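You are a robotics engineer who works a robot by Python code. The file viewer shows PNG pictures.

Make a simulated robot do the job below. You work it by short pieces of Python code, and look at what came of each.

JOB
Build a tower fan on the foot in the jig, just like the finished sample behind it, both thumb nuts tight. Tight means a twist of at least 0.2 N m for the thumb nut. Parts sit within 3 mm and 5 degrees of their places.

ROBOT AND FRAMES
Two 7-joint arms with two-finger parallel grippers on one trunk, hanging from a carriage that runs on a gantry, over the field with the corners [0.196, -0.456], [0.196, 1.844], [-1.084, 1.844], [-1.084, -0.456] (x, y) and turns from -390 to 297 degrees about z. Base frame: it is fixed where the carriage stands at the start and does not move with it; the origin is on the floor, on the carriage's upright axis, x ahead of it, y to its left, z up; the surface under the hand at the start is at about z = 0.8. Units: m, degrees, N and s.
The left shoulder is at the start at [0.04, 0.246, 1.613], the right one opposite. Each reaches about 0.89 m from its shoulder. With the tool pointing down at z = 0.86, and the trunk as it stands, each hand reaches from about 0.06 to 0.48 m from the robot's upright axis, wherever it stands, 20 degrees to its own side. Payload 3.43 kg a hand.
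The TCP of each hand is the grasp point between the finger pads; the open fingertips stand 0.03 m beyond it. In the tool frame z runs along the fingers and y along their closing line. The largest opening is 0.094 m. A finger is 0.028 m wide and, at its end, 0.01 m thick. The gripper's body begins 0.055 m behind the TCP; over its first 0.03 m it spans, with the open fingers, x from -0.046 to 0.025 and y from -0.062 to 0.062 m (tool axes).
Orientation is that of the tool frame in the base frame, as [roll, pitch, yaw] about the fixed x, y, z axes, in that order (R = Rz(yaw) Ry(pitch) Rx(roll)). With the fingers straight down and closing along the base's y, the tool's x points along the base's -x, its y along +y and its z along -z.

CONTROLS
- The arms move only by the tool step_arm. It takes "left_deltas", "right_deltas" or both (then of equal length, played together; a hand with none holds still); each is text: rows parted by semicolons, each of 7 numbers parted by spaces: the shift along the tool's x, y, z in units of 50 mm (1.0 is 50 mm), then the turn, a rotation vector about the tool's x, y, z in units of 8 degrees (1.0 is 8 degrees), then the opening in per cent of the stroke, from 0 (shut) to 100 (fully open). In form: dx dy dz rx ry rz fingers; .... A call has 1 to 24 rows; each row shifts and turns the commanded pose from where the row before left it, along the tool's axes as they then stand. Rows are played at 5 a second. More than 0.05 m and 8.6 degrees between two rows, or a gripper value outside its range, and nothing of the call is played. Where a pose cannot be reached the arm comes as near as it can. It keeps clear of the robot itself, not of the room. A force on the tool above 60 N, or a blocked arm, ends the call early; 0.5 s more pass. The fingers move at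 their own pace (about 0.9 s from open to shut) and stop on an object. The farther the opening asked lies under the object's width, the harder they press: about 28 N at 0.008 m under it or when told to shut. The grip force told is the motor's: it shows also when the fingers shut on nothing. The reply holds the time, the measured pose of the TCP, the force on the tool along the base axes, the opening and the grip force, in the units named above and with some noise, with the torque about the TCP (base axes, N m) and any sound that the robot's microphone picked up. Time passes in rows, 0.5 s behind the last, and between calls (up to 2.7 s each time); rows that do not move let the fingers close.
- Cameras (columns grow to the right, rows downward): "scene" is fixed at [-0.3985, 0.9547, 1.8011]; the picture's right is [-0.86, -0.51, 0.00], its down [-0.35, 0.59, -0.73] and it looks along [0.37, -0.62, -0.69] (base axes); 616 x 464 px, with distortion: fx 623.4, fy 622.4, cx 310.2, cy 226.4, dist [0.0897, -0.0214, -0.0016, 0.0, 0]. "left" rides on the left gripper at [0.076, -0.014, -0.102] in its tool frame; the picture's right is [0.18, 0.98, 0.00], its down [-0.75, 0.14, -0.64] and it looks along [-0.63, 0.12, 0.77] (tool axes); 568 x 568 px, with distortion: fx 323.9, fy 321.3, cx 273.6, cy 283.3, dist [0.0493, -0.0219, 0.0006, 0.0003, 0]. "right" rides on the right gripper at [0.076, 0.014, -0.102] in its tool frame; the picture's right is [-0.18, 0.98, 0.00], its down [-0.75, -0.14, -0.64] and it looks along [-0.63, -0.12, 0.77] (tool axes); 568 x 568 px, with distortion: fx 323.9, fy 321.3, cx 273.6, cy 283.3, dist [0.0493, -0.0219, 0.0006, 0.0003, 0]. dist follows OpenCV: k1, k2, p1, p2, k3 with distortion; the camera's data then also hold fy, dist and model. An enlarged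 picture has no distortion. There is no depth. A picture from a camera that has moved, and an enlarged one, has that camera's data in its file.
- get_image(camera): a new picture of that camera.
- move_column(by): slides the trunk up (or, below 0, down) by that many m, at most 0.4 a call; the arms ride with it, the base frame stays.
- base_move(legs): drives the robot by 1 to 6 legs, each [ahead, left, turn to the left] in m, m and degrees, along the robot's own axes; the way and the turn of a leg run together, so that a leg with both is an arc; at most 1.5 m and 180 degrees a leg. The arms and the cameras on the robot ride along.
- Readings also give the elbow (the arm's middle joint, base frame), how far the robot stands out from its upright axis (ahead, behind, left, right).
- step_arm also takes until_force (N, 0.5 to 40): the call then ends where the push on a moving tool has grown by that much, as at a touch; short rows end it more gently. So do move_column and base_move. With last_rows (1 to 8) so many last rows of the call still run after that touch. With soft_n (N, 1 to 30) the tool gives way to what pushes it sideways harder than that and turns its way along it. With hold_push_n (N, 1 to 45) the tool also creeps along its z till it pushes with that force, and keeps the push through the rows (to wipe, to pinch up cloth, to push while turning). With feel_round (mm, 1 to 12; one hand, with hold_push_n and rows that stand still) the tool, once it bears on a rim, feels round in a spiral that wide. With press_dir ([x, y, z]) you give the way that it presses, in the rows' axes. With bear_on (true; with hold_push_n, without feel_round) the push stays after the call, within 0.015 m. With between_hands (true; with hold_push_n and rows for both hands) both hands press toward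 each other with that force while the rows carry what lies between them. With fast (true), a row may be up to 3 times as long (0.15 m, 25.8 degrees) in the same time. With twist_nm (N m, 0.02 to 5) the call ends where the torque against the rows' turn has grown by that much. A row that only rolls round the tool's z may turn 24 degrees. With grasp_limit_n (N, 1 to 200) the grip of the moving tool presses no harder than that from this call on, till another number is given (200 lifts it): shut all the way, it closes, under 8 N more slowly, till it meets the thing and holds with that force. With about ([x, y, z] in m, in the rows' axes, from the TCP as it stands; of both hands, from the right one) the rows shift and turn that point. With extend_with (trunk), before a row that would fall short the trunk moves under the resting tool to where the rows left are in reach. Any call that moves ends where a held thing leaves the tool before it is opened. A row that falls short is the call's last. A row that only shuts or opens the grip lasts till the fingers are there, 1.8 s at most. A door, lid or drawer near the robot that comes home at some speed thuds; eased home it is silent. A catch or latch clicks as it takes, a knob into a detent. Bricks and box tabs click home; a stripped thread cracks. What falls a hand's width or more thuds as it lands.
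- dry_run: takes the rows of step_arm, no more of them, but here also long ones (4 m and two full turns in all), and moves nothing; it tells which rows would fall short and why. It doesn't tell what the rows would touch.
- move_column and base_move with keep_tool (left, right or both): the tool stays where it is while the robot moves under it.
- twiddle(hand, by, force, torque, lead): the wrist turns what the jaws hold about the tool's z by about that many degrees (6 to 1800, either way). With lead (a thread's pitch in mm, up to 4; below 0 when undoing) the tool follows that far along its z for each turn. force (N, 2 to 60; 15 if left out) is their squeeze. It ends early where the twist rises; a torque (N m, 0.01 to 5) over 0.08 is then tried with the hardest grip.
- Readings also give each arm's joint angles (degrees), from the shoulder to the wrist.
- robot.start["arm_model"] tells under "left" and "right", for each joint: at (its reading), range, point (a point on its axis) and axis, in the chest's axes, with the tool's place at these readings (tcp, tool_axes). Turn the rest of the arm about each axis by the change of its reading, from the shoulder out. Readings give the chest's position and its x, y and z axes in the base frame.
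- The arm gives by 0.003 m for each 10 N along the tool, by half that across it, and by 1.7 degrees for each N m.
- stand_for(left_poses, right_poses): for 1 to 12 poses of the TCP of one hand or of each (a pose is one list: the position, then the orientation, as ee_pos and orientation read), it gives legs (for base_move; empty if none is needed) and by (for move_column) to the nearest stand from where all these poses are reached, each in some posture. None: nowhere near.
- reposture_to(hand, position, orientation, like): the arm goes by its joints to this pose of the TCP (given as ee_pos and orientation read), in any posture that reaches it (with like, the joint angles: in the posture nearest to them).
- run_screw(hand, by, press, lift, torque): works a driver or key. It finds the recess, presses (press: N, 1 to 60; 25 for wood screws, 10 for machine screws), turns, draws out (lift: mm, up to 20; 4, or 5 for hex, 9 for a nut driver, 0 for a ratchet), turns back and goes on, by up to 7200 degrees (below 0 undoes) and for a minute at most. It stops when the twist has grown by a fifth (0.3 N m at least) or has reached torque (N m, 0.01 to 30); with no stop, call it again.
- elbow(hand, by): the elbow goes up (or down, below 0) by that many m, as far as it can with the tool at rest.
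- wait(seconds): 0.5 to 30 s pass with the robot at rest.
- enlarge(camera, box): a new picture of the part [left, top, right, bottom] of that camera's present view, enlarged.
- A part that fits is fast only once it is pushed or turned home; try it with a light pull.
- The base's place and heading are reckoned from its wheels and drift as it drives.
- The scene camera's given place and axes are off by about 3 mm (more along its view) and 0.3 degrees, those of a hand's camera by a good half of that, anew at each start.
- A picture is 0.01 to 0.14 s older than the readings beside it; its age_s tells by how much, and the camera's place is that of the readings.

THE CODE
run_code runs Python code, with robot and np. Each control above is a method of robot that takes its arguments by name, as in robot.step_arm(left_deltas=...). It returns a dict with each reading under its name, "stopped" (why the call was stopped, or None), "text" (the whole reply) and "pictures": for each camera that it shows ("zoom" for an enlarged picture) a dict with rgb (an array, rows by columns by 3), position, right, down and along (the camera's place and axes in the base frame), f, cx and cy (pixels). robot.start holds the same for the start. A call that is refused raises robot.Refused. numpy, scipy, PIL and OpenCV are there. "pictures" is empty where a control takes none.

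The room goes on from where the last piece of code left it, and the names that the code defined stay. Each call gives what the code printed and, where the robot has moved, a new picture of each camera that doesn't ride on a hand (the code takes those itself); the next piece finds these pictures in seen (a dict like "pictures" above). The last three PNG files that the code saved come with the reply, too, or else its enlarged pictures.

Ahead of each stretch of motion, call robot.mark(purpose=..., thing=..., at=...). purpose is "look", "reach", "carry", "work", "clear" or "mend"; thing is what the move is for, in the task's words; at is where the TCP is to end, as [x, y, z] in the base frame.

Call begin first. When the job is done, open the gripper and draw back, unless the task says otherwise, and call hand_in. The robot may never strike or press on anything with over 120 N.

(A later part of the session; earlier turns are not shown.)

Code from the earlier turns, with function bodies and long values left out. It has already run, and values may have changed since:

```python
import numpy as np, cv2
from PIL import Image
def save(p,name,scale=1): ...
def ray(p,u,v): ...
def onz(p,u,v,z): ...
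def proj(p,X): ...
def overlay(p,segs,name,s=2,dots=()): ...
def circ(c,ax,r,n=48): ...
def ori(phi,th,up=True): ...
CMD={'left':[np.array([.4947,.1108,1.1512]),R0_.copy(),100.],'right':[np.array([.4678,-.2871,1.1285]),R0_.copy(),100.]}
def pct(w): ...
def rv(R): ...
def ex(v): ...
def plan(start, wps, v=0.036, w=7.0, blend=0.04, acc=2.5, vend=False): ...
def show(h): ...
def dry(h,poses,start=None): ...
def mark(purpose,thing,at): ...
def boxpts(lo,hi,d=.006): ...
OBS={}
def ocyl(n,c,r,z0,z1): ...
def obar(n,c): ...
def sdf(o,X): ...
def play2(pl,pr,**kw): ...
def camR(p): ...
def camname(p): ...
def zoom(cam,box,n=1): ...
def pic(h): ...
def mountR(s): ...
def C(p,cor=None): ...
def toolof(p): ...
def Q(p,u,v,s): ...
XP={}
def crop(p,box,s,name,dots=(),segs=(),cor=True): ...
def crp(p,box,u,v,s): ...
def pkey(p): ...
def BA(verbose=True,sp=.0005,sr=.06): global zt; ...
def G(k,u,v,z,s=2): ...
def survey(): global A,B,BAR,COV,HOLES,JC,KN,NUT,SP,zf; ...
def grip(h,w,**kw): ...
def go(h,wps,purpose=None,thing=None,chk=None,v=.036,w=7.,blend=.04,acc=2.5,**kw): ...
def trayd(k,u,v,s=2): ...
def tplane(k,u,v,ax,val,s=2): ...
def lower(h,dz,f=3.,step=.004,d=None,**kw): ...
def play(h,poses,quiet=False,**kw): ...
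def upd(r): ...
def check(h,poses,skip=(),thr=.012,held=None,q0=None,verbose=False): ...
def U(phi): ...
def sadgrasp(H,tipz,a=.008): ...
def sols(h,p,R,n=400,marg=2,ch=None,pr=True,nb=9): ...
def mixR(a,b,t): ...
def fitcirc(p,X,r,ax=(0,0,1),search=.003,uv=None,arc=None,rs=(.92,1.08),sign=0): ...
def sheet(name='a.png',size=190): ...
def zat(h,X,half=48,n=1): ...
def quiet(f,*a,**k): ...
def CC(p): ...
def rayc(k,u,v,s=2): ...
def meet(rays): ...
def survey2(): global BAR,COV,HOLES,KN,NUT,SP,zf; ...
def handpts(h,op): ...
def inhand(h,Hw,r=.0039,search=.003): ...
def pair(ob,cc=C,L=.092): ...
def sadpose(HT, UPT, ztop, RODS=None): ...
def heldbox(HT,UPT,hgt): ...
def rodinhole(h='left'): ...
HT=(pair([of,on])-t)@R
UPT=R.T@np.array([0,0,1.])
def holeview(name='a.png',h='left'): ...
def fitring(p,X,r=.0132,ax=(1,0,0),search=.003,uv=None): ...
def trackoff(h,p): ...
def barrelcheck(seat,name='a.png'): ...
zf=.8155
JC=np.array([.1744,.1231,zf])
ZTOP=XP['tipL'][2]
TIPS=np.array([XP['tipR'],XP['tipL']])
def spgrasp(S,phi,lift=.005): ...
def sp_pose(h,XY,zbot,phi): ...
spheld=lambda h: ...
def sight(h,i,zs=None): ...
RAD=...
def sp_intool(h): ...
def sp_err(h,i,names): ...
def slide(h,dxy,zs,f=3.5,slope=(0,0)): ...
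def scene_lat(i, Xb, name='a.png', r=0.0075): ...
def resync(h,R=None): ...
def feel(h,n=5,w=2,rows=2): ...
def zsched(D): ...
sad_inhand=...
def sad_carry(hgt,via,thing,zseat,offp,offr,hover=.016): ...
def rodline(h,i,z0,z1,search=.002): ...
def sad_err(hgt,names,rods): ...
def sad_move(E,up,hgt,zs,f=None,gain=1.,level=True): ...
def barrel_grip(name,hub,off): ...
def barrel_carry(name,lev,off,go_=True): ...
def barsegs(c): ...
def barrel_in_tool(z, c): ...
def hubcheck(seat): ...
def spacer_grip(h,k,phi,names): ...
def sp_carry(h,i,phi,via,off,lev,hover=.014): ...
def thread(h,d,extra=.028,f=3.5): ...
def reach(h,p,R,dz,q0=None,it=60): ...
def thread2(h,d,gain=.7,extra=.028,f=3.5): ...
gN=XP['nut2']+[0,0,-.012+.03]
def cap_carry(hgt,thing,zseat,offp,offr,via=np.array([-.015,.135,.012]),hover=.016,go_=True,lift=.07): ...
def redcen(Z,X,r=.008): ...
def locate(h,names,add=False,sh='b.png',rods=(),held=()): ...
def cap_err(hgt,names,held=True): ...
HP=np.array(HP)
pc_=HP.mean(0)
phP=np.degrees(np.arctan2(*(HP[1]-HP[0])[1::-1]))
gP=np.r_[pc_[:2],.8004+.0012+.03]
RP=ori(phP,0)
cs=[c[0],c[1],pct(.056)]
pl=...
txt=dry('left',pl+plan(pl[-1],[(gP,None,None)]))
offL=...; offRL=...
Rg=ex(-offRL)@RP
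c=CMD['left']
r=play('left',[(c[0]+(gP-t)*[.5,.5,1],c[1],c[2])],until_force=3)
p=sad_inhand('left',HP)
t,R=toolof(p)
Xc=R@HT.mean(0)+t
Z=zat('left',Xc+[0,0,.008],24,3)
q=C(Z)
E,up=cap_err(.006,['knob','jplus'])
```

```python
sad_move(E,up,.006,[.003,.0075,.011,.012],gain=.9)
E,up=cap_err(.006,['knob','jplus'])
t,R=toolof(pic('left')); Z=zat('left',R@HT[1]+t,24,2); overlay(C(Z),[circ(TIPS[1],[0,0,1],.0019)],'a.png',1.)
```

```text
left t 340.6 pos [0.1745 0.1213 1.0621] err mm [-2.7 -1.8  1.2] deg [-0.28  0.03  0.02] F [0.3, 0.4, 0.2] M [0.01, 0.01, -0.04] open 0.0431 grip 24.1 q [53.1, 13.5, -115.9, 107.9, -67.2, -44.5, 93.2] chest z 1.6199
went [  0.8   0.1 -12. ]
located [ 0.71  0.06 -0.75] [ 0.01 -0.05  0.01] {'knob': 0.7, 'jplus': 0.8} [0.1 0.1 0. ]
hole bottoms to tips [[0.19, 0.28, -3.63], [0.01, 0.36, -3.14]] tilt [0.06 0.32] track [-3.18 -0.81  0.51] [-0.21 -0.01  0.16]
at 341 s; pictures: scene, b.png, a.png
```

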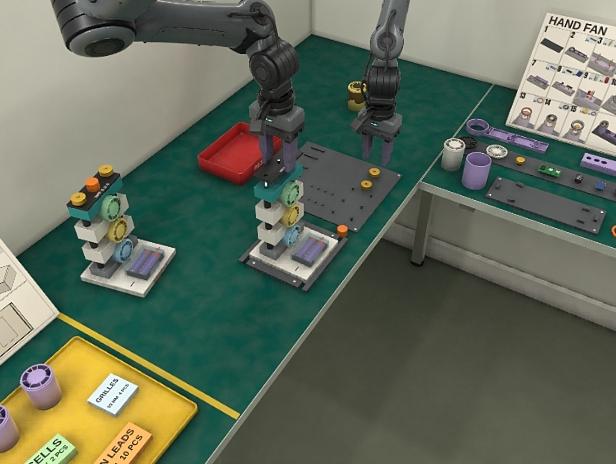

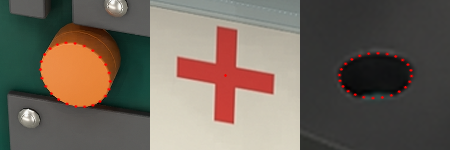

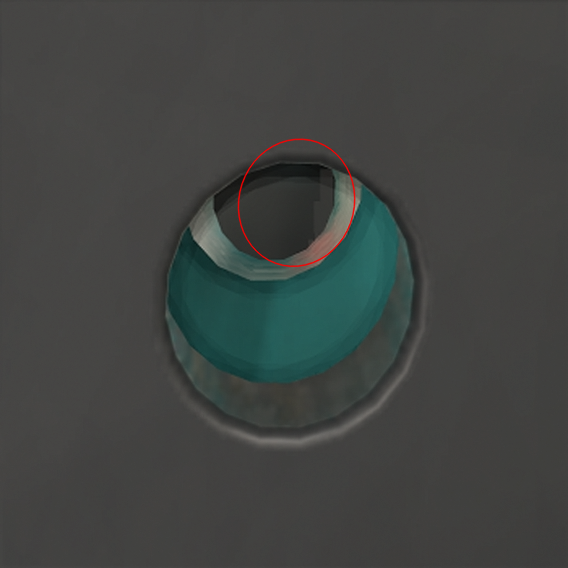

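```python
q=C(Z); Xh=R@HT[1]+t; Xh2=onz(q,289,296,Xh[2]); dv=onz(q,275,196,Xh[2]-.0092)-Xh2; print(dv*1000)
dxy=(dv[:2]+E[1,:2])/2*.7+[.0002,0]; print(dxy*1000)
r=slide('left',dxy,[.0015,.004,.007,.0105,.013],f=2.5); print(r['stopped'])
t,R=toolof(pic('left')); Z=zat('left',R@HT[1]+t,24,2); save(Z,'a.png'); Z2=zat('left',R@HT[0]+t,24,2); save(Z2,'c.png')
```

```text
[-0.0288  0.7023 -9.2   ]
[0.1929 0.3726]
left t 341.9 pos [0.1761 0.1237 1.0492] err mm [-1.3  0.2  1.3] deg [-0.28  0.03  0.02] F [0.2, -0.4, -0.6] M [-0.01, -0.02, -0.03] open 0.0431 grip 23.9 q [52.2, 13.8, -116.7, 105.9, -64.3, -44.7, 90.1] chest z 1.6199
went [  0.2   0.4 -13. ]
None
at 342 s; pictures: scene, a.png, c.png
```

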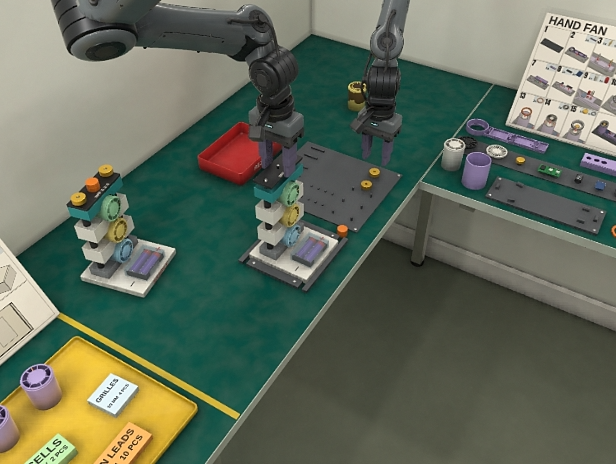

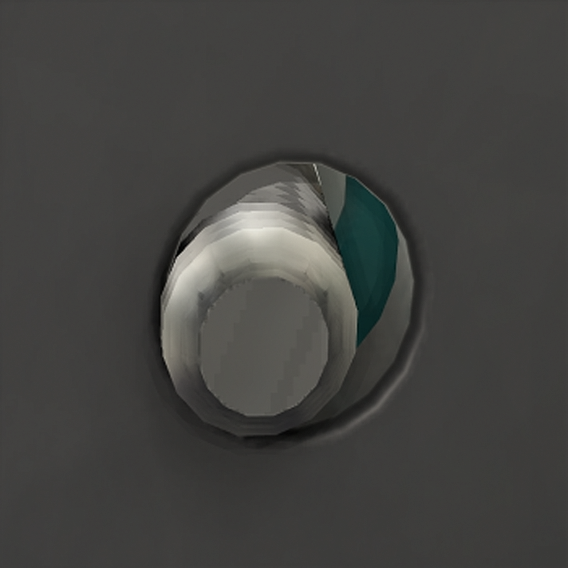

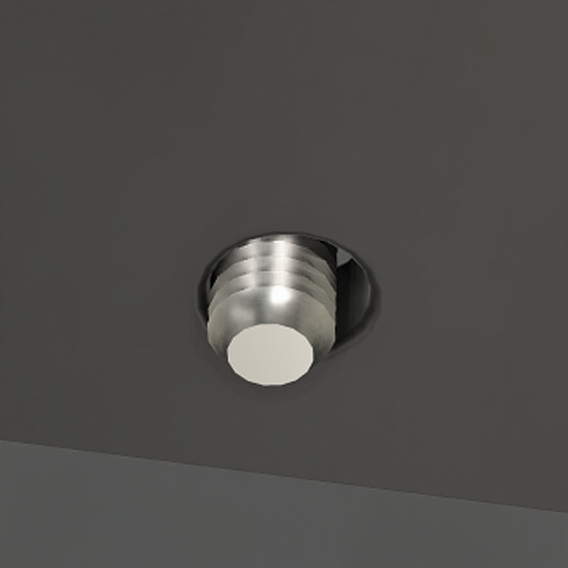

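```python
def offs(Z,Xh,uvh,uvt,hts):
    q=C(Z); A_=onz(q,*uvh,Xh[2]); return np.array([(onz(q,*uvt,Xh[2]+h_)-A_)*1000 for h_ in hts])
print(offs(Z,R@HT[1]+t,(289,296),(264,346),(.003,.0037,.0044)))
print(offs(Z2,R@HT[0]+t,(287,292),(270,354),(.003,.0037,.0044)))
```

```text
[[-0.79   -0.8054  3.    ]
 [-0.8739 -0.634   3.7   ]
 [-0.9577 -0.4625  4.4   ]]
[[-0.522  -1.1842  3.    ]
 [-0.6044 -0.4967  3.7   ]
 [-0.6868  0.1908  4.4   ]]
at 342 s; pictures: none, as the robot has not moved
```

```python
r=slide('left',[-.0005,-.0004],[.002,.005,.008,.011,.0135,.0155],f=3.5); print(r['stopped'])
E,up=cap_err(.006,['knob','jplus'],held=False)
Z=zat('scene',JC+[0,0,.19],51,3)
overlay(C(Z),[circ(np.r_[TIPS[1][:2],zf+.196],[0,0,1],.0039),np.array([JC+[-.022,y,z] for y,z in((-.058,.19),(-.058,.196),(.058,.196),(.058,.19),(-.058,.19))])],'a.png',1.5)
```

```text
>> stopped in row 6 (left hand): the force on the tool changed by as much as was asked; the commanded pose now lies on the row's line, as far along as the tool got
left t 343.7 pos [0.1739 0.1226 1.0358] err mm [-3.  -0.5 -0. ] deg [-0.18  0.03  0.02] F [0.0, -0.4, 0.4] M [0.05, 0.0, 0.02] open 0.0431 grip 24.4 q [51.2, 13.6, -117.3, 103.6, -61.9, -44.9, 87.6] chest z 1.6199
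went [ -0.5  -0.4 -12.1]
stopped in row 6 (left hand): the force on the tool changed by as much as was asked; the commanded pose now lies on the row's line, as far along as the tool got
located [-0.88 -0.43  0.02] [-0.02  0.04 -0.02] {'knob': 0.6, 'jplus': 0.7} []
hole bottoms to tips [[-0.12, -0.5, 21.49], [-0.54, -0.42, 21.9]] tilt [0.06 0.27] track [-2.45 -0.03  0.48] [-0.17 -0.02  0.01]
at 345 s; pictures: scene, b.png, a.png
```

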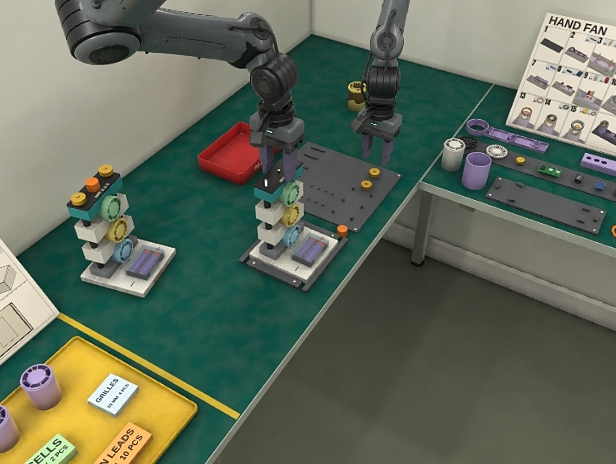

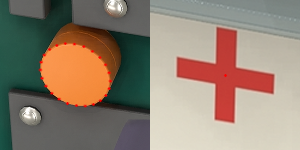

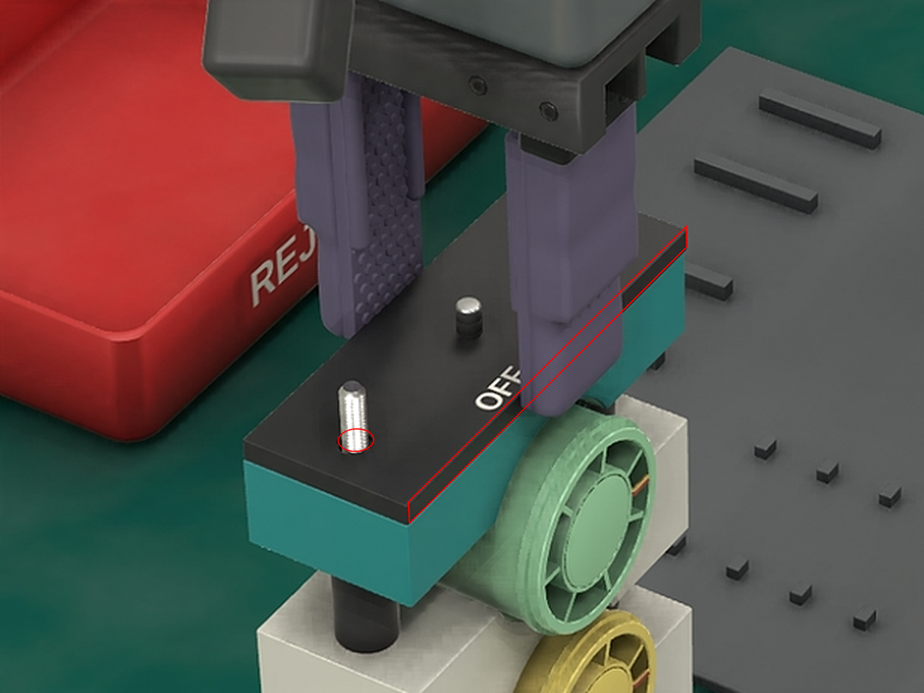

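```python
OBS['T4']=('b',JC+[0,0,.193],np.array([.022,.058,.003]),np.eye(3)); ocyl('post',JC,.003,zf+.196,zf+.204)
c=CMD['left']; cs=[c[0],c[1],pct(.056)]
RW=ori(-90,30,up=False); print(RW.round(2), c[1].round(2))
pl=plan(cs,[(c[0]+[0,0,.045],None,None,.03),([.165,.36,1.13],RW,pct(.07))])
check('left',pl,thr=.02); txt=dry('left',pl); print(txt)
```

```text
[[-0.    1.    0.  ]
 [ 0.87  0.   -0.5 ]
 [-0.5   0.   -0.87]] [[ 0.01  1.   -0.  ]
 [ 1.   -0.01  0.  ]
 [ 0.   -0.   -1.  ]]
check left 11 rows; ik err 0.0 margin 14 j 4 dq 15 q end [  63.   85. -129.  126.  -19.   -7.   18.] ; near: tip-T4 4@0, tip-T3 8@0, tip-B2 17@0
every row is in reach
at 345 s; pictures: scene
```

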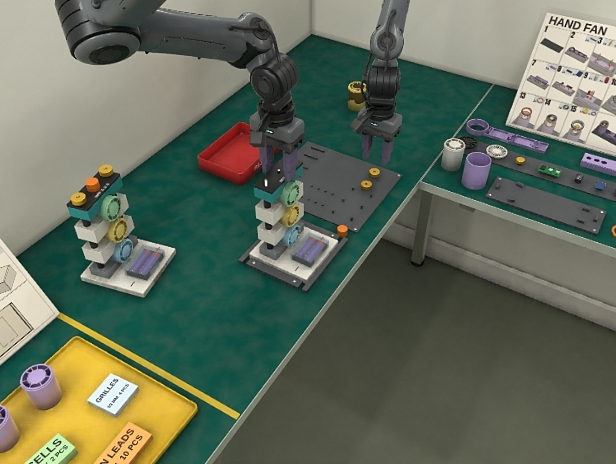

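```python
mark('clear','switch plate',pl[-1][0]); grip('left',.056,quiet=True); play('left',pl)
p=pic('left'); overlay(C(p),[circ(X,[0,0,1],.003) for X in TIPS],'a.png',1.3)
t,R=locate('right',['nut1','nut2']); offR=t-CMD['right'][0]; offRR=rv(R@CMD['right'][1].T); print(offR*1000,np.degrees(offRR))
Z=zat('right',XP['nut2'],40,2); overlay(C(Z),[circ(XP['nut2'],[0,0,1],.014),circ(XP['nut2']-[0,0,.015],[0,0,1],.014)],'c.png',1.2)
```

```text
left t 348.1 pos [0.1622 0.359  1.1331] err mm [-2.8 -1.   3.1] deg [ 0.2  -0.17  0.3 ] F [-0.1, 0.8, -0.1] M [0.01, -0.01, -0.04] open 0.069 grip 0.1 q [57.1, 85.8, -123.1, 127.1, -19.4, -7.4, 17.2] chest z 1.62
located [ 0.02 -0.8   0.56] [-0.03  0.   -0.01] {'nut1': 0.3, 'nut2': 0.4} []
[ 0.4083 -1.1778  2.7453] [ 0.1875  0.2003 -0.425 ]
at 348 s; pictures: scene, a.png, b.png, c.png
```

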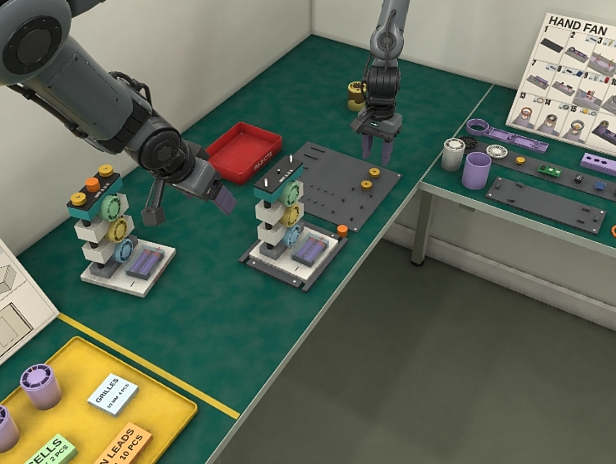

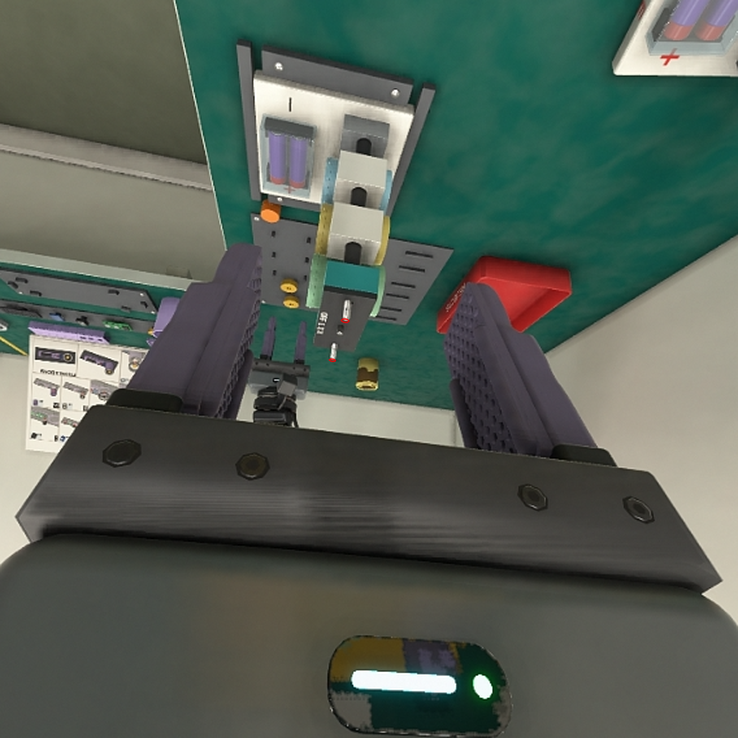

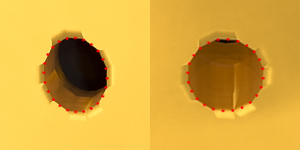

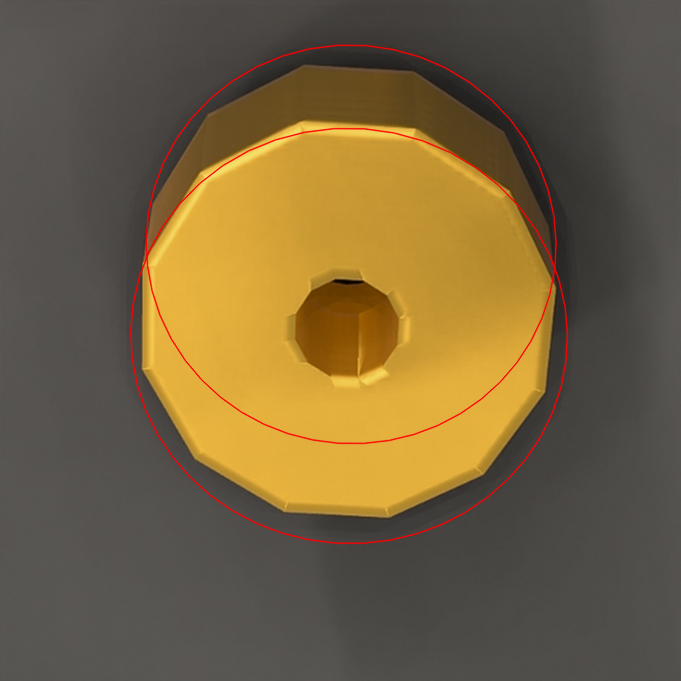

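```python
Z=zat('left',XP['nut1'],24,4); im=Z['rgb'][::-1,::-1]; Image.fromarray(im).resize((800,800)).save('a.png')
Z=zoom('scene',[45,152,147,229],4); save(Z,'b.png',1.6)
Z=zat('scene',XP['nut1'],51,4); u,v=np.round(proj(C(Z),XP['nut1'])[0]).astype(int); crop(Z,[u-80,v-110,u+80,v+70],5,'c.png',segs=[circ(XP['nut1']-[0,0,z],[0,0,1],.0135) for z in(0,.0154)])
```

```text
at 348 s; pictures: a.png, b.png, c.png
```

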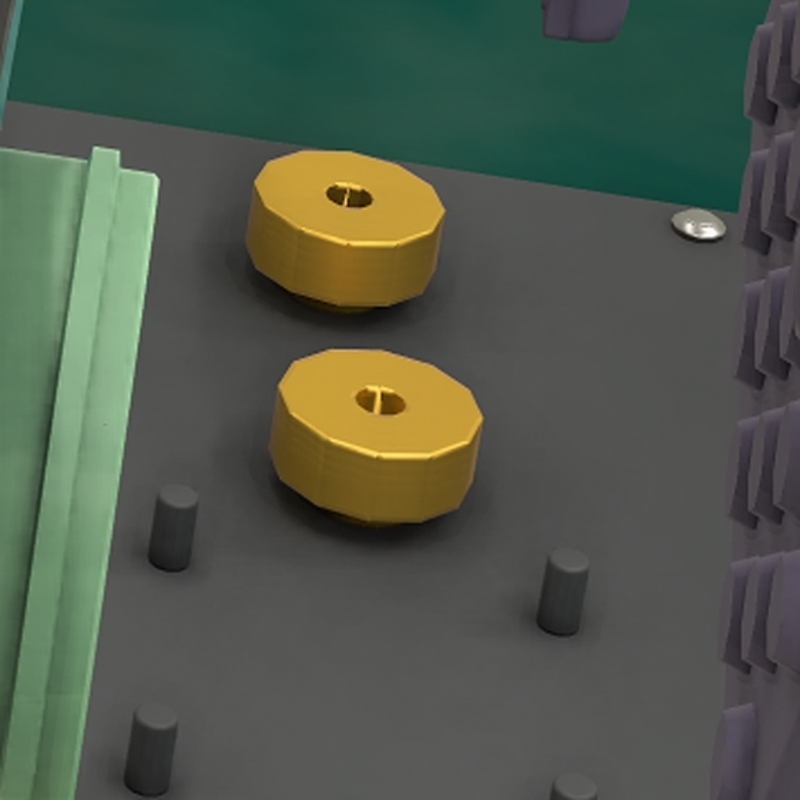

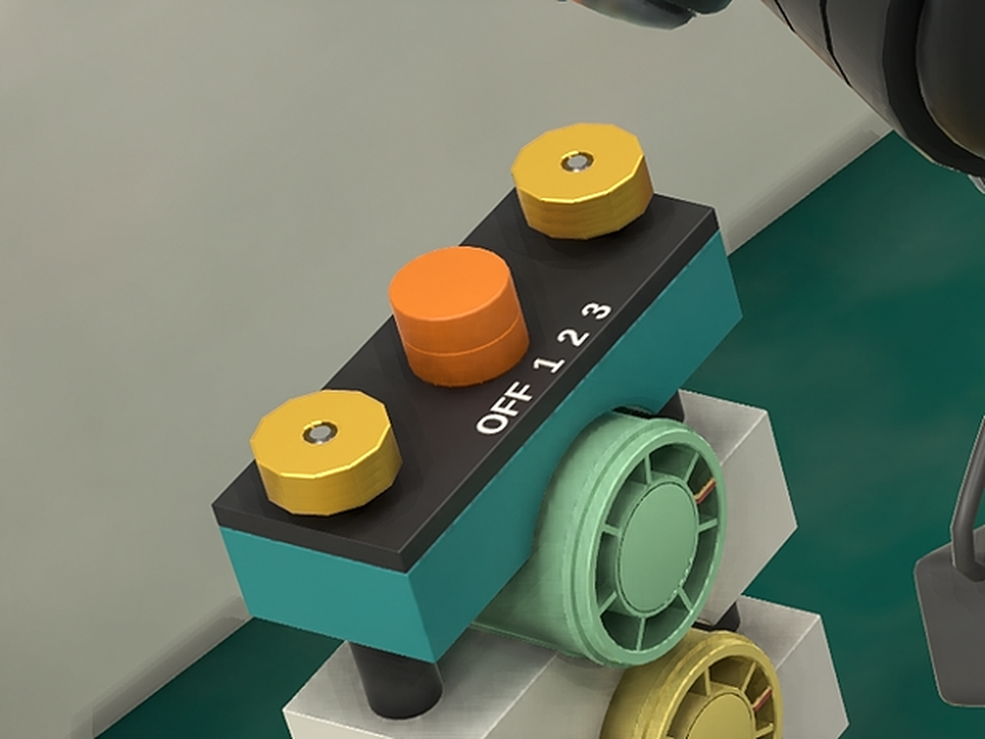

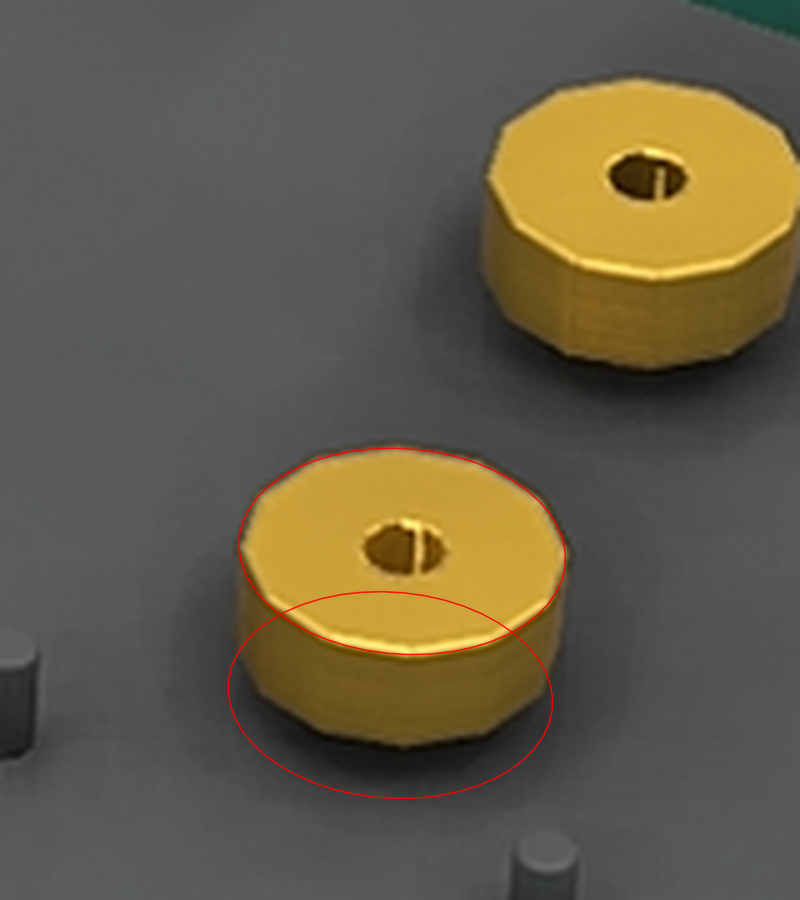

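```python
NT={}
def nut_grip(k,phi,names,w=.016,depth=.012,ropen=.036,r=.0033):
    X=XP[k]; g=X+[0,0,-depth+.03]; t,R=locate('right',names,sh=None); off=t-CMD['right'][0]; Rg=ex(-rv(R@CMD['right'][1].T))@ori(phi,0)
    go('right',[(g-off+[0,0,.02],Rg,None,.01),(g-off+[0,0,.005],Rg,pct(ropen))],v=.02,acc=1.5,quiet=True)
    t,R=locate('right',[k],sh=None); e=g-t; print('to go',e*1000); c=CMD['right']
    play('right',[(c[0]+e*[.8,.8,1],c[1],c[2])],quiet=True); grip('right',w); OBS.pop(k,None)
    pc=pic('right'); t,R=toolof(pc); o,r_=fitcirc(zat('right',X,n=2),X,r,search=.003); Xn=onz(C(o[0]),o[1],o[2],X[2])
    NT['T']=R.T@(Xn-t); NT['up']=R.T@np.array([0,0,1.]); NT['o']=o
    o_,d_=trayd(o[0],o[1],o[2],1); print('in hand',NT['T']*1000,'bore',r_*2000,'moved',(Xn-X)*1000,'up',NT['up'], 'at y=0:',(o_+d_*(-o_[1]/d_[1]))*1000); sheet('b.png',200); return pc
mark('reach','thumb nut',gN); pc=nut_grip('nut2',90,['nut1','nut2']); save(pc,'a.png')
```

```text
located [ 0.02 -0.8   0.55] [-0.03  0.   -0.01] {'nut1': 0.3, 'nut2': 0.4} []
located [ 0.19 -0.27  0.14] [-0.01 -0.    0.  ] {'nut2': 0.1} []
to go [-0.2428  0.0968 -5.4361]
right t 350.9 pos [ 0.1086 -0.2091  0.8355] err mm [ 0.  -0.8  1.9] deg [-0.11  0.2  -0.23] F [0.0, 1.1, 0.4] M [0.01, 0.02, 0.0] open 0.0243 grip 22.3 q [23.9, 38.2, -117.7, 73.1, -6.5, -29.5, -155.5] chest z 1.62
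in hand [-0.7657 -0.1313 17.4984] bore 6.6385197459736975 moved [ 0.3228 -0.3368  0.    ] up [-0.0042  0.0008 -1.    ] at y=0: [-0.135  0.    16.463]
at 351 s; pictures: scene, b.png, a.png
```

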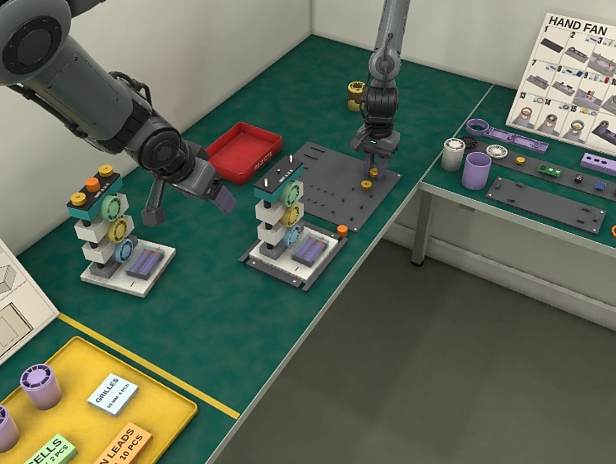

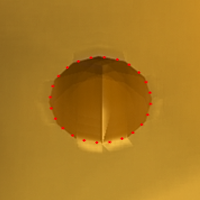

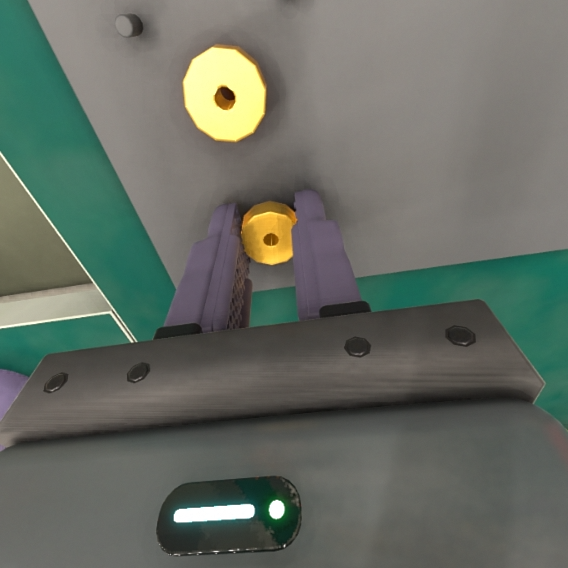

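```python
NT['T']=np.array([-.0005,0,.0171]); HN=.0154
def nut_carry(XY,ztop,hgt,thing,zend,offp,offr,via,phi=90,hover=.012,go_=True):
    R=ori(phi,0); R=ex(np.cross(R@NT['up'],[0,0,1.]))@R; tp=np.r_[XY[:2],ztop+hover+hgt]-R@NT['T']; c=CMD['right']; te=tp.copy(); te[2]=zend; tp=tp-offp; R=ex(-np.radians(offr))@R
    pl=plan(c,[(c[0]+[0,0,.07],None,None,.04),(tp+via,R,None,.05),(tp+[0,-.002,.033],R,None,.012),(tp+[0,0,.02],R,None)])
    pl=pl[:-1]+[(tp+[0,0,z],R,c[2]) for z in(.018,.011,.005,.0015,0)]
    check('right',pl,held=boxpts([-.0135,-.0135,0],[.0135,.0135,hgt])+NT['T'],thr=.025); txt=dry('right',pl); print(txt)
    if 'every row' in txt and go_: mark('carry',thing,te); play('right',pl)
nut_carry(TIPS[1],ZTOP,HN,'thumb nut',ZTOP+.0324,np.array([.001,-.0015,.001]),np.array([0,.2,-.3]),np.array([-.015,-.17,.022]))
p=pic('right'); overlay(C(p),[circ(XP['knob'],[0,0,1],.0119)],'c.png',1.2); t,R=toolof(p); Xn=R@NT['T']+t
Z=zat('scene',Xn,51,3); overlay(C(Z),[circ(Xn,[0,0,1],.0033),circ(Xn-[0,0,.01],[0,0,1],.0133),circ(Xn-[0,0,HN],[0,0,1],.007)],'a.png',1.5)
Z=zat('left',Xn-[0,0,.015],36,3); overlay(C(Z),[circ(Xn,[0,0,1],.0033),circ(Xn-[0,0,.01],[0,0,1],.0133),circ(Xn-[0,0,HN],[0,0,1],.007),circ(TIPS[1],[0,0,1],.0019)],'b.png',1.5)
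```

```text
check right 22 rows; ik err 0.0 margin 1 j 5 dq 15 q end [  48.   -8. -109.   87.  -76.  -41.  -82.] ; near: held-table 8@0, held-mat 8@0, tip-table 10@0, tip-mat 10@0, held-rodL 12@21, tip-rodL 15@21
every row is in reach
right t 355.6 pos [0.1764 0.1698 1.0742] err mm [ 3.3 -1.7  4.1] deg [-0.06  0.24 -0.1 ] F [0.6, 0.0, -0.1] M [0.0, 0.0, 0.03] open 0.0243 grip 23.0 q [56.1, -11.5, -117.2, 89.3, -70.4, -32.8, -77.0] chest z 1.6203
at 356 s; pictures: scene, c.png, a.png, b.png
```

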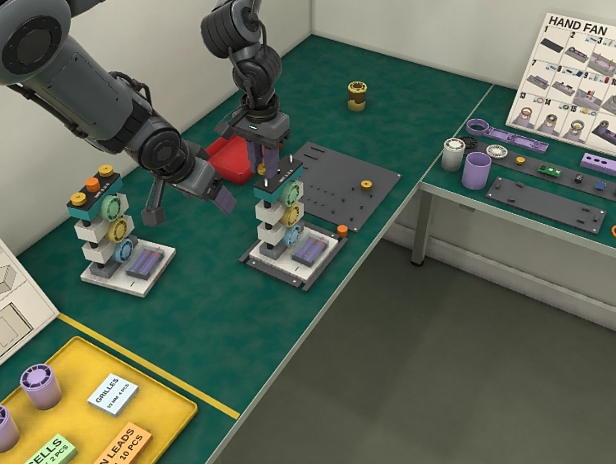

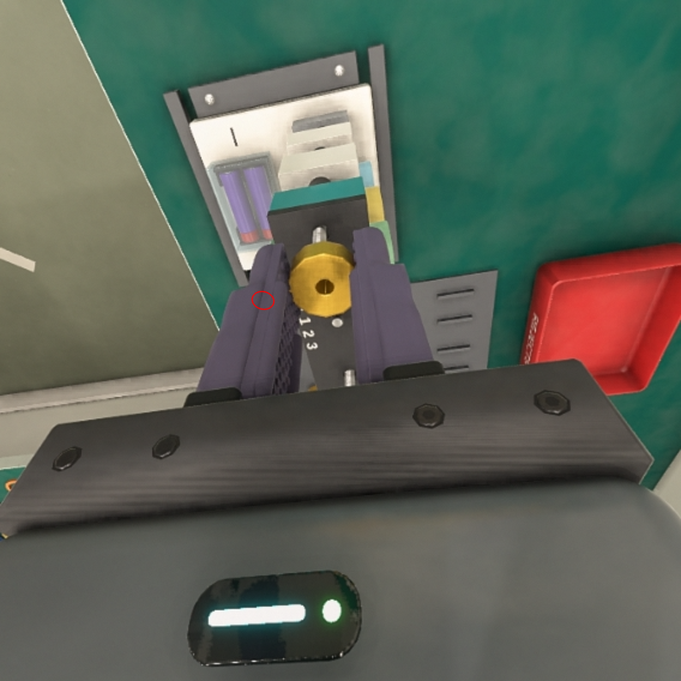

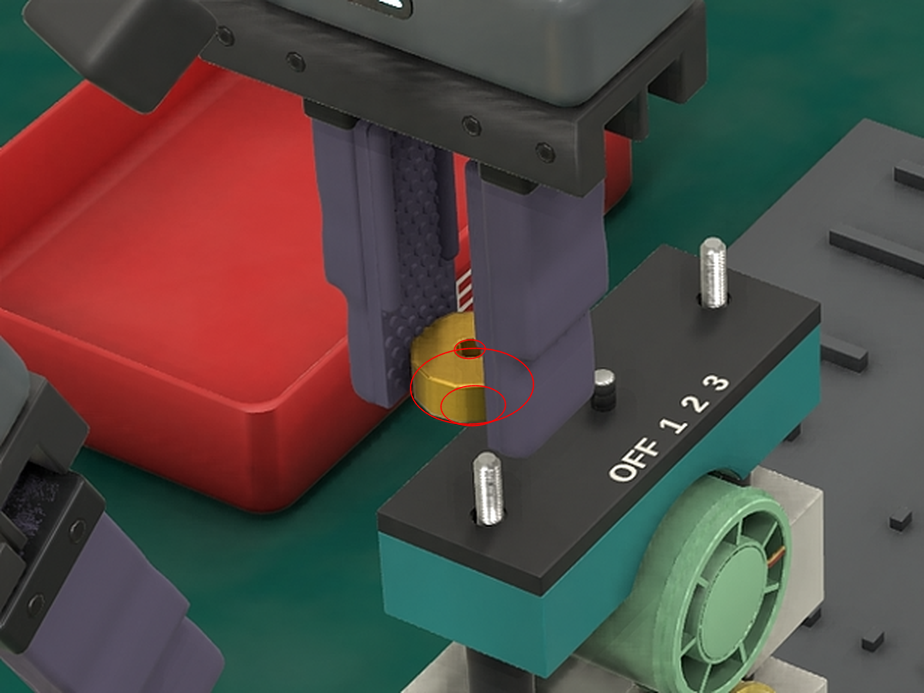

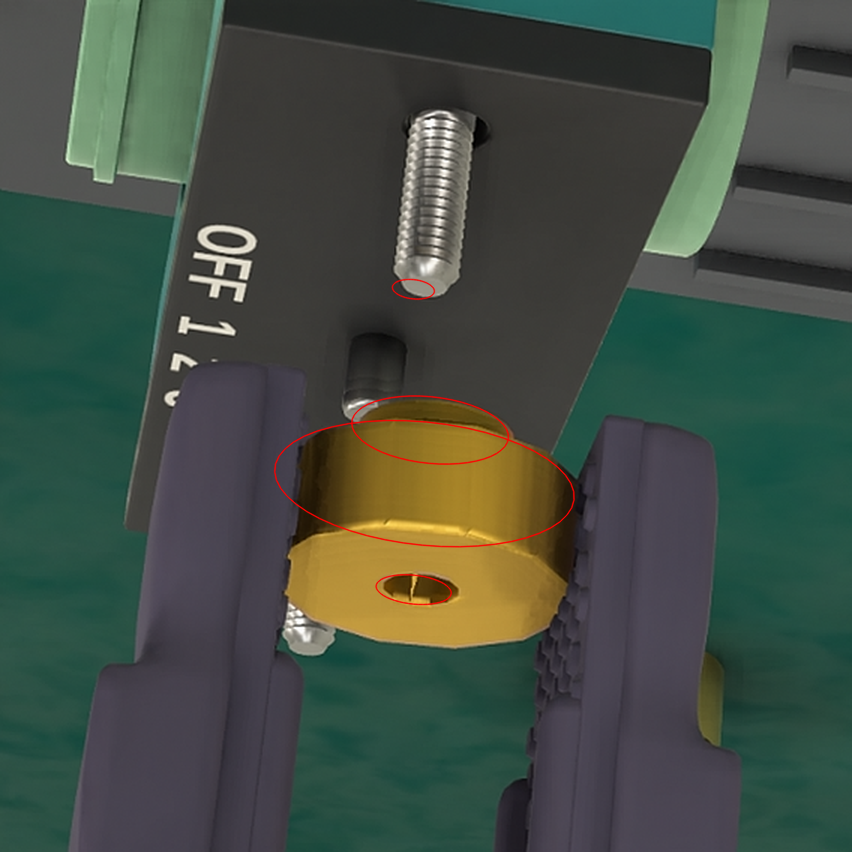

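```python
def camfix(Z,o,X):
    # shift a camera square to its ray so that the ray o meets the known point X
    q=dict(C(Z)); a,d_=ray(q,o[1],o[2]); e=(X-a)-d_*((X-a)@d_); return e
def stereo(X,r,cams=('left','scene'),ref=1,arcs={},search=.0025,**kw):
    A_=np.zeros((3,3)); b=np.zeros(3); rays=[]
    for h in cams:
        Z=zat(h,X,30 if h!='scene' else 51,3); o,rr=fitcirc(Z,X,r,search=search,arc=arcs.get(h),**kw); a,d_=ray(C(Z),o[1],o[2])
        a=a+CF[h]; M=np.eye(3)-np.outer(d_,d_); A_+=M; b+=M@a; rays.append((a,d_))
    Xs=np.linalg.solve(A_,b); print(' res',[round(np.linalg.norm(np.cross(Xs-a,d_))*1000,2) for a,d_ in rays]); return Xs
CF={}
for h in('left','scene'):
    es=[]
    for i in((1,) if h=='left' else (0,1)):
        Z=zat(h,TIPS[i],24 if h!='scene' else 51,4); o,rr=fitcirc(Z,TIPS[i],.0019,search=.0015); es.append(camfix(Z,o,TIPS[i])); print(h,i,es[-1]*1000,rr)
    CF[h]=np.mean(es,0)
Xs=stereo(Xn,.0033,arcs={'scene':lambda E:E[:,0]<.6*E[:,0].max()}); print('nut top - tip',(Xs-TIPS[1])*1000,'reported',(Xn-TIPS[1])*1000)
sheet('b.png',200)
```

```text
left 1 [-0.98   -0.2521  0.3064] 0.0019902619226725812
scene 0 [-0.1606 -0.0416 -0.0715] 0.0019265345154100457
scene 1 [-0.223  -0.0612 -0.1028] 0.002021375934110907
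 res [np.float64(0.0), np.float64(0.0)]
nut top - tip [ 2.3942  0.4727 29.4759] reported [ 2.7943  0.2851 29.1761]
at 356 s; pictures: b.png
```

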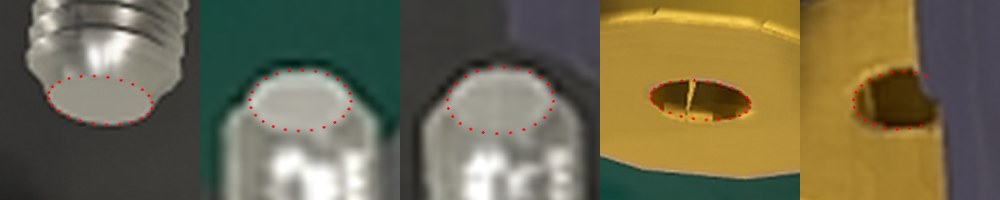

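```python
def leftfix(i):
    Z=zat('left',TIPS[i],24,4); o,rr=fitcirc(Z,TIPS[i]-CF['left'],.002,search=.0015); CF['left']=camfix(Z,o,TIPS[i]); print('left fix',CF['left']*1000)
def nut_err(i,fix=None):
    if fix is not None: leftfix(fix)
    t,R=toolof(pic('right')); Xn=R@NT['T']+t
    Xs=stereo(Xn,.0033,arcs={'scene':lambda E:E[:,0]<.6*E[:,0].max()}); up=R@NT['up']; d=TIPS[i]-(Xs-up*HN); print('nut bottom to tip',(d*1000).round(2),'reported',((TIPS[i]-(Xn-up*HN))*1000).round(2),'tilt',np.degrees(up[:2]).round(2)); sheet('b.png',200); return d,up
c=CMD['right']; p0=c[0].copy(); dd=np.array([-.0022,-.0004])
play('right',[(p0+np.r_[dd*min(1,z/.006),-z],c[1],c[2]) for z in(.002,.006,.0095,.0105)])
d,up=nut_err(1,1)
Z=zat('left',TIPS[1]+[0,0,.008],30,3); save(Z,'a.png',1.3)
```

```text
right t 356.7 pos [0.1736 0.1689 1.0613] err mm [ 2.7 -2.2  1.7] deg [-0.06  0.24 -0.1 ] F [0.2, 0.6, -0.1] M [0.0, 0.03, 0.01] open 0.0243 grip 23.1 q [55.2, -11.6, -118.3, 87.9, -68.8, -33.2, -78.3] chest z 1.6203
left fix [-2.111  -1.0409  1.5991]
 res [np.float64(0.26), np.float64(0.26)]
nut bottom to tip [ 1.85 -1.73 -5.76] reported [ 0.63  1.12 -3.66] tilt [-0.01  0.12]
at 357 s; pictures: scene, b.png, a.png
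```

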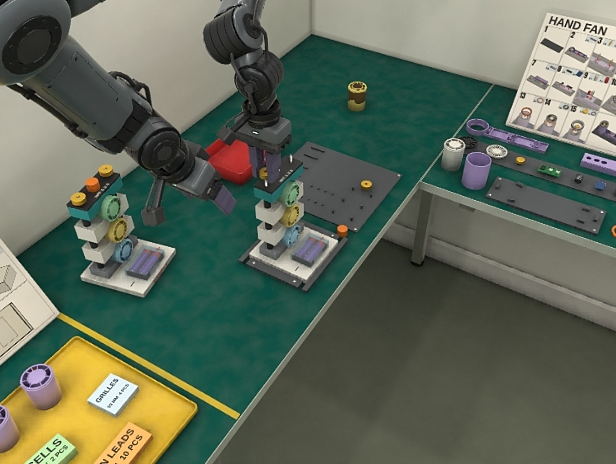

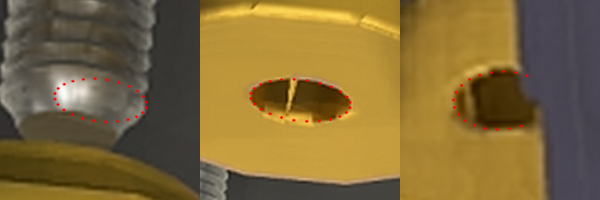

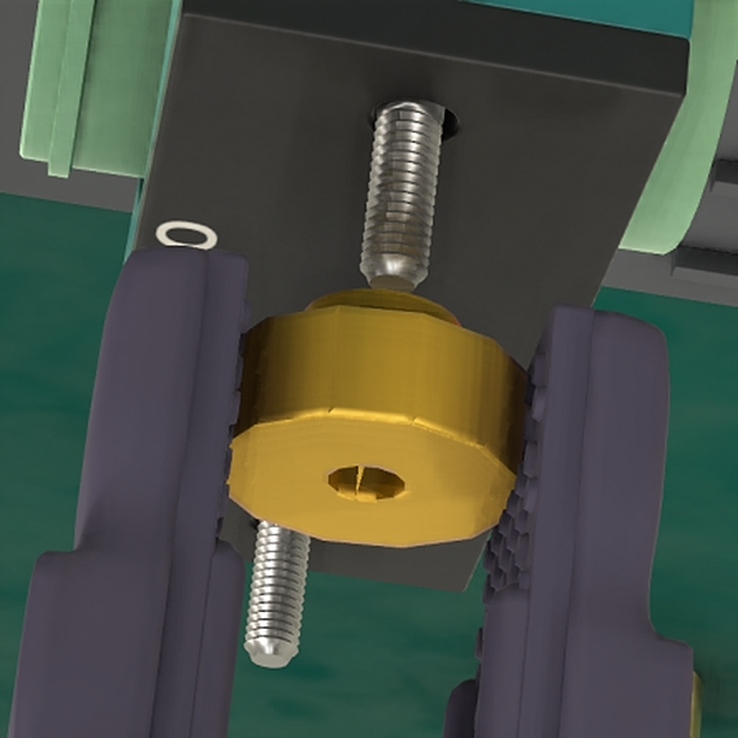

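```python
CF['left']=np.array([-.98,-.2521,.3064])/1000
Z=zat('left',TIPS[0],24,4); o,rr=fitcirc(Z,TIPS[0]-CF['left'],.0019,search=.0008); print(camfix(Z,o,TIPS[0])*1000,rr)
Z=zat('left',TIPS[1],24,4); overlay(C(Z),[circ(TIPS[1]-CF['left'],[0,0,1],.002),circ(TIPS[1]-CF['left']-[0,0,.002],[0,0,1],.003)],'a.png',1.3)
d,up=nut_err(1)
```

```text
[-1.0812 -0.1973  0.2963] 0.002019588071170933
 res [np.float64(0.01), np.float64(0.01)]
nut bottom to tip [ 0.28  0.57 -3.3 ] reported [ 0.63  1.12 -3.66] tilt [-0.01  0.12]
at 357 s; pictures: a.png, b.png
```

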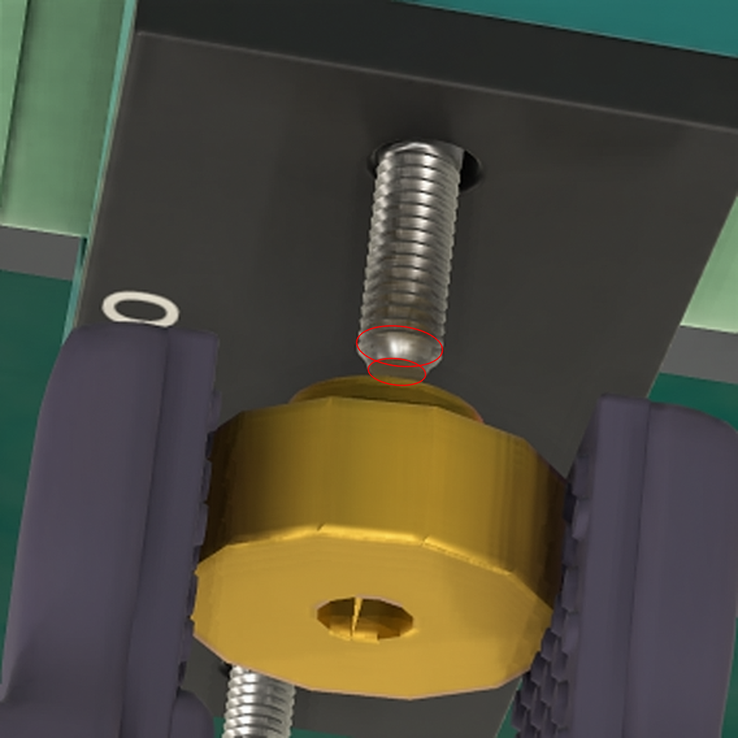

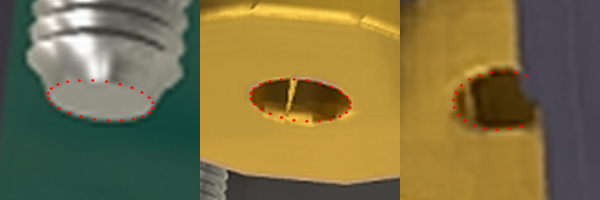

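```python
r=slide('right',[.00015,.0003],[.0015,.003,.0045,.006,.008,.010,.012],f=4); print(r['stopped'])
d,up=nut_err(1)
Z=zat('left',TIPS[1]+[0,0,.003],30,3); save(Z,'a.png',1.3)
```

```text
right t 358.5 pos [0.1746 0.1702 1.05  ] err mm [ 3.6 -1.2  2.4] deg [-0.06  0.24 -0.1 ] F [0.0, -0.6, 0.4] M [0.0, 0.0, -0.06] open 0.0243 grip 21.6 q [54.2, -11.9, -119.4, 85.6, -66.7, -33.2, -80.4] chest z 1.6203
went [  0.2   0.3 -12. ]
None
 res [np.float64(0.03), np.float64(0.03)]
nut bottom to tip [ 0.3  -0.46  9.4 ] reported [-0.95  1.2   8.82] tilt [ 0.03 -0.01]
at 359 s; pictures: scene, b.png, a.png
```

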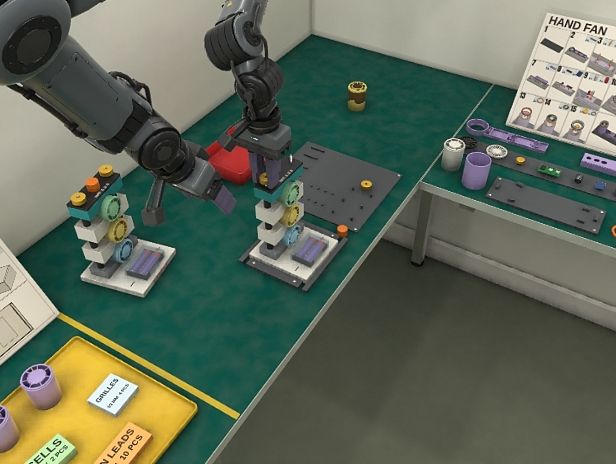

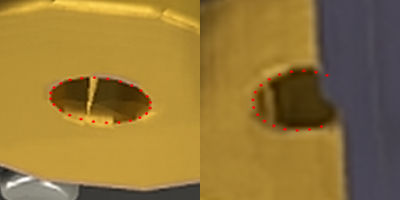

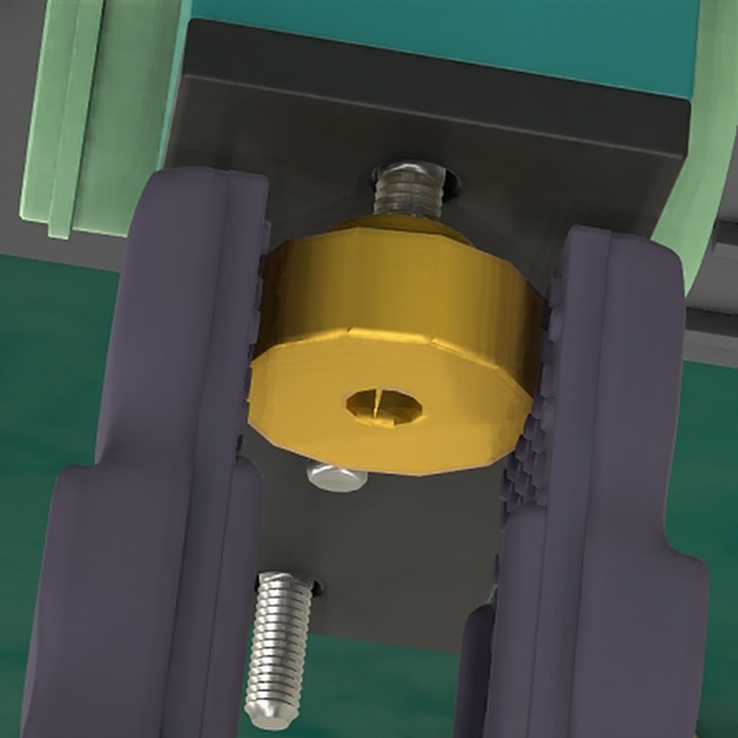

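```python
r=slide('right',[0,0],[.0015,.003,.0045,.006,.008],f=4); print(r['stopped'])
d,up=nut_err(1)
Z=zat('left',TIPS[1]+[0,0,-.003],30,3); save(Z,'a.png',1.3)
t,R=toolof(pic('right')); Z=zat('right',R@NT['T']+t,36,2); save(Z,'c.png')
```

```text
>> stopped in row 5 (right hand): the force on the tool changed by as much as was asked; the commanded pose now lies on the row's line, as far along as the tool got
right t 360.3 pos [0.1749 0.1698 1.0461] err mm [ 3.9 -1.6 -0. ] deg [ 0.04  0.14 -0.1 ] F [-0.6, 0.2, -0.3] M [0.03, -0.08, -0.02] open 0.0243 grip 22.4 q [53.8, -12.0, -119.8, 84.9, -66.0, -33.4, -80.9] chest z 1.6203
went [ 0.   0.  -1.5]
stopped in row 5 (right hand): the force on the tool changed by as much as was asked; the commanded pose now lies on the row's line, as far along as the tool got
 res [np.float64(0.04), np.float64(0.04)]
nut bottom to tip [ 0.14 -0.7  13.55] reported [-0.59  0.67 14.02] tilt [-0.14  0.01]
at 360 s; pictures: scene, b.png, a.png, c.png
```

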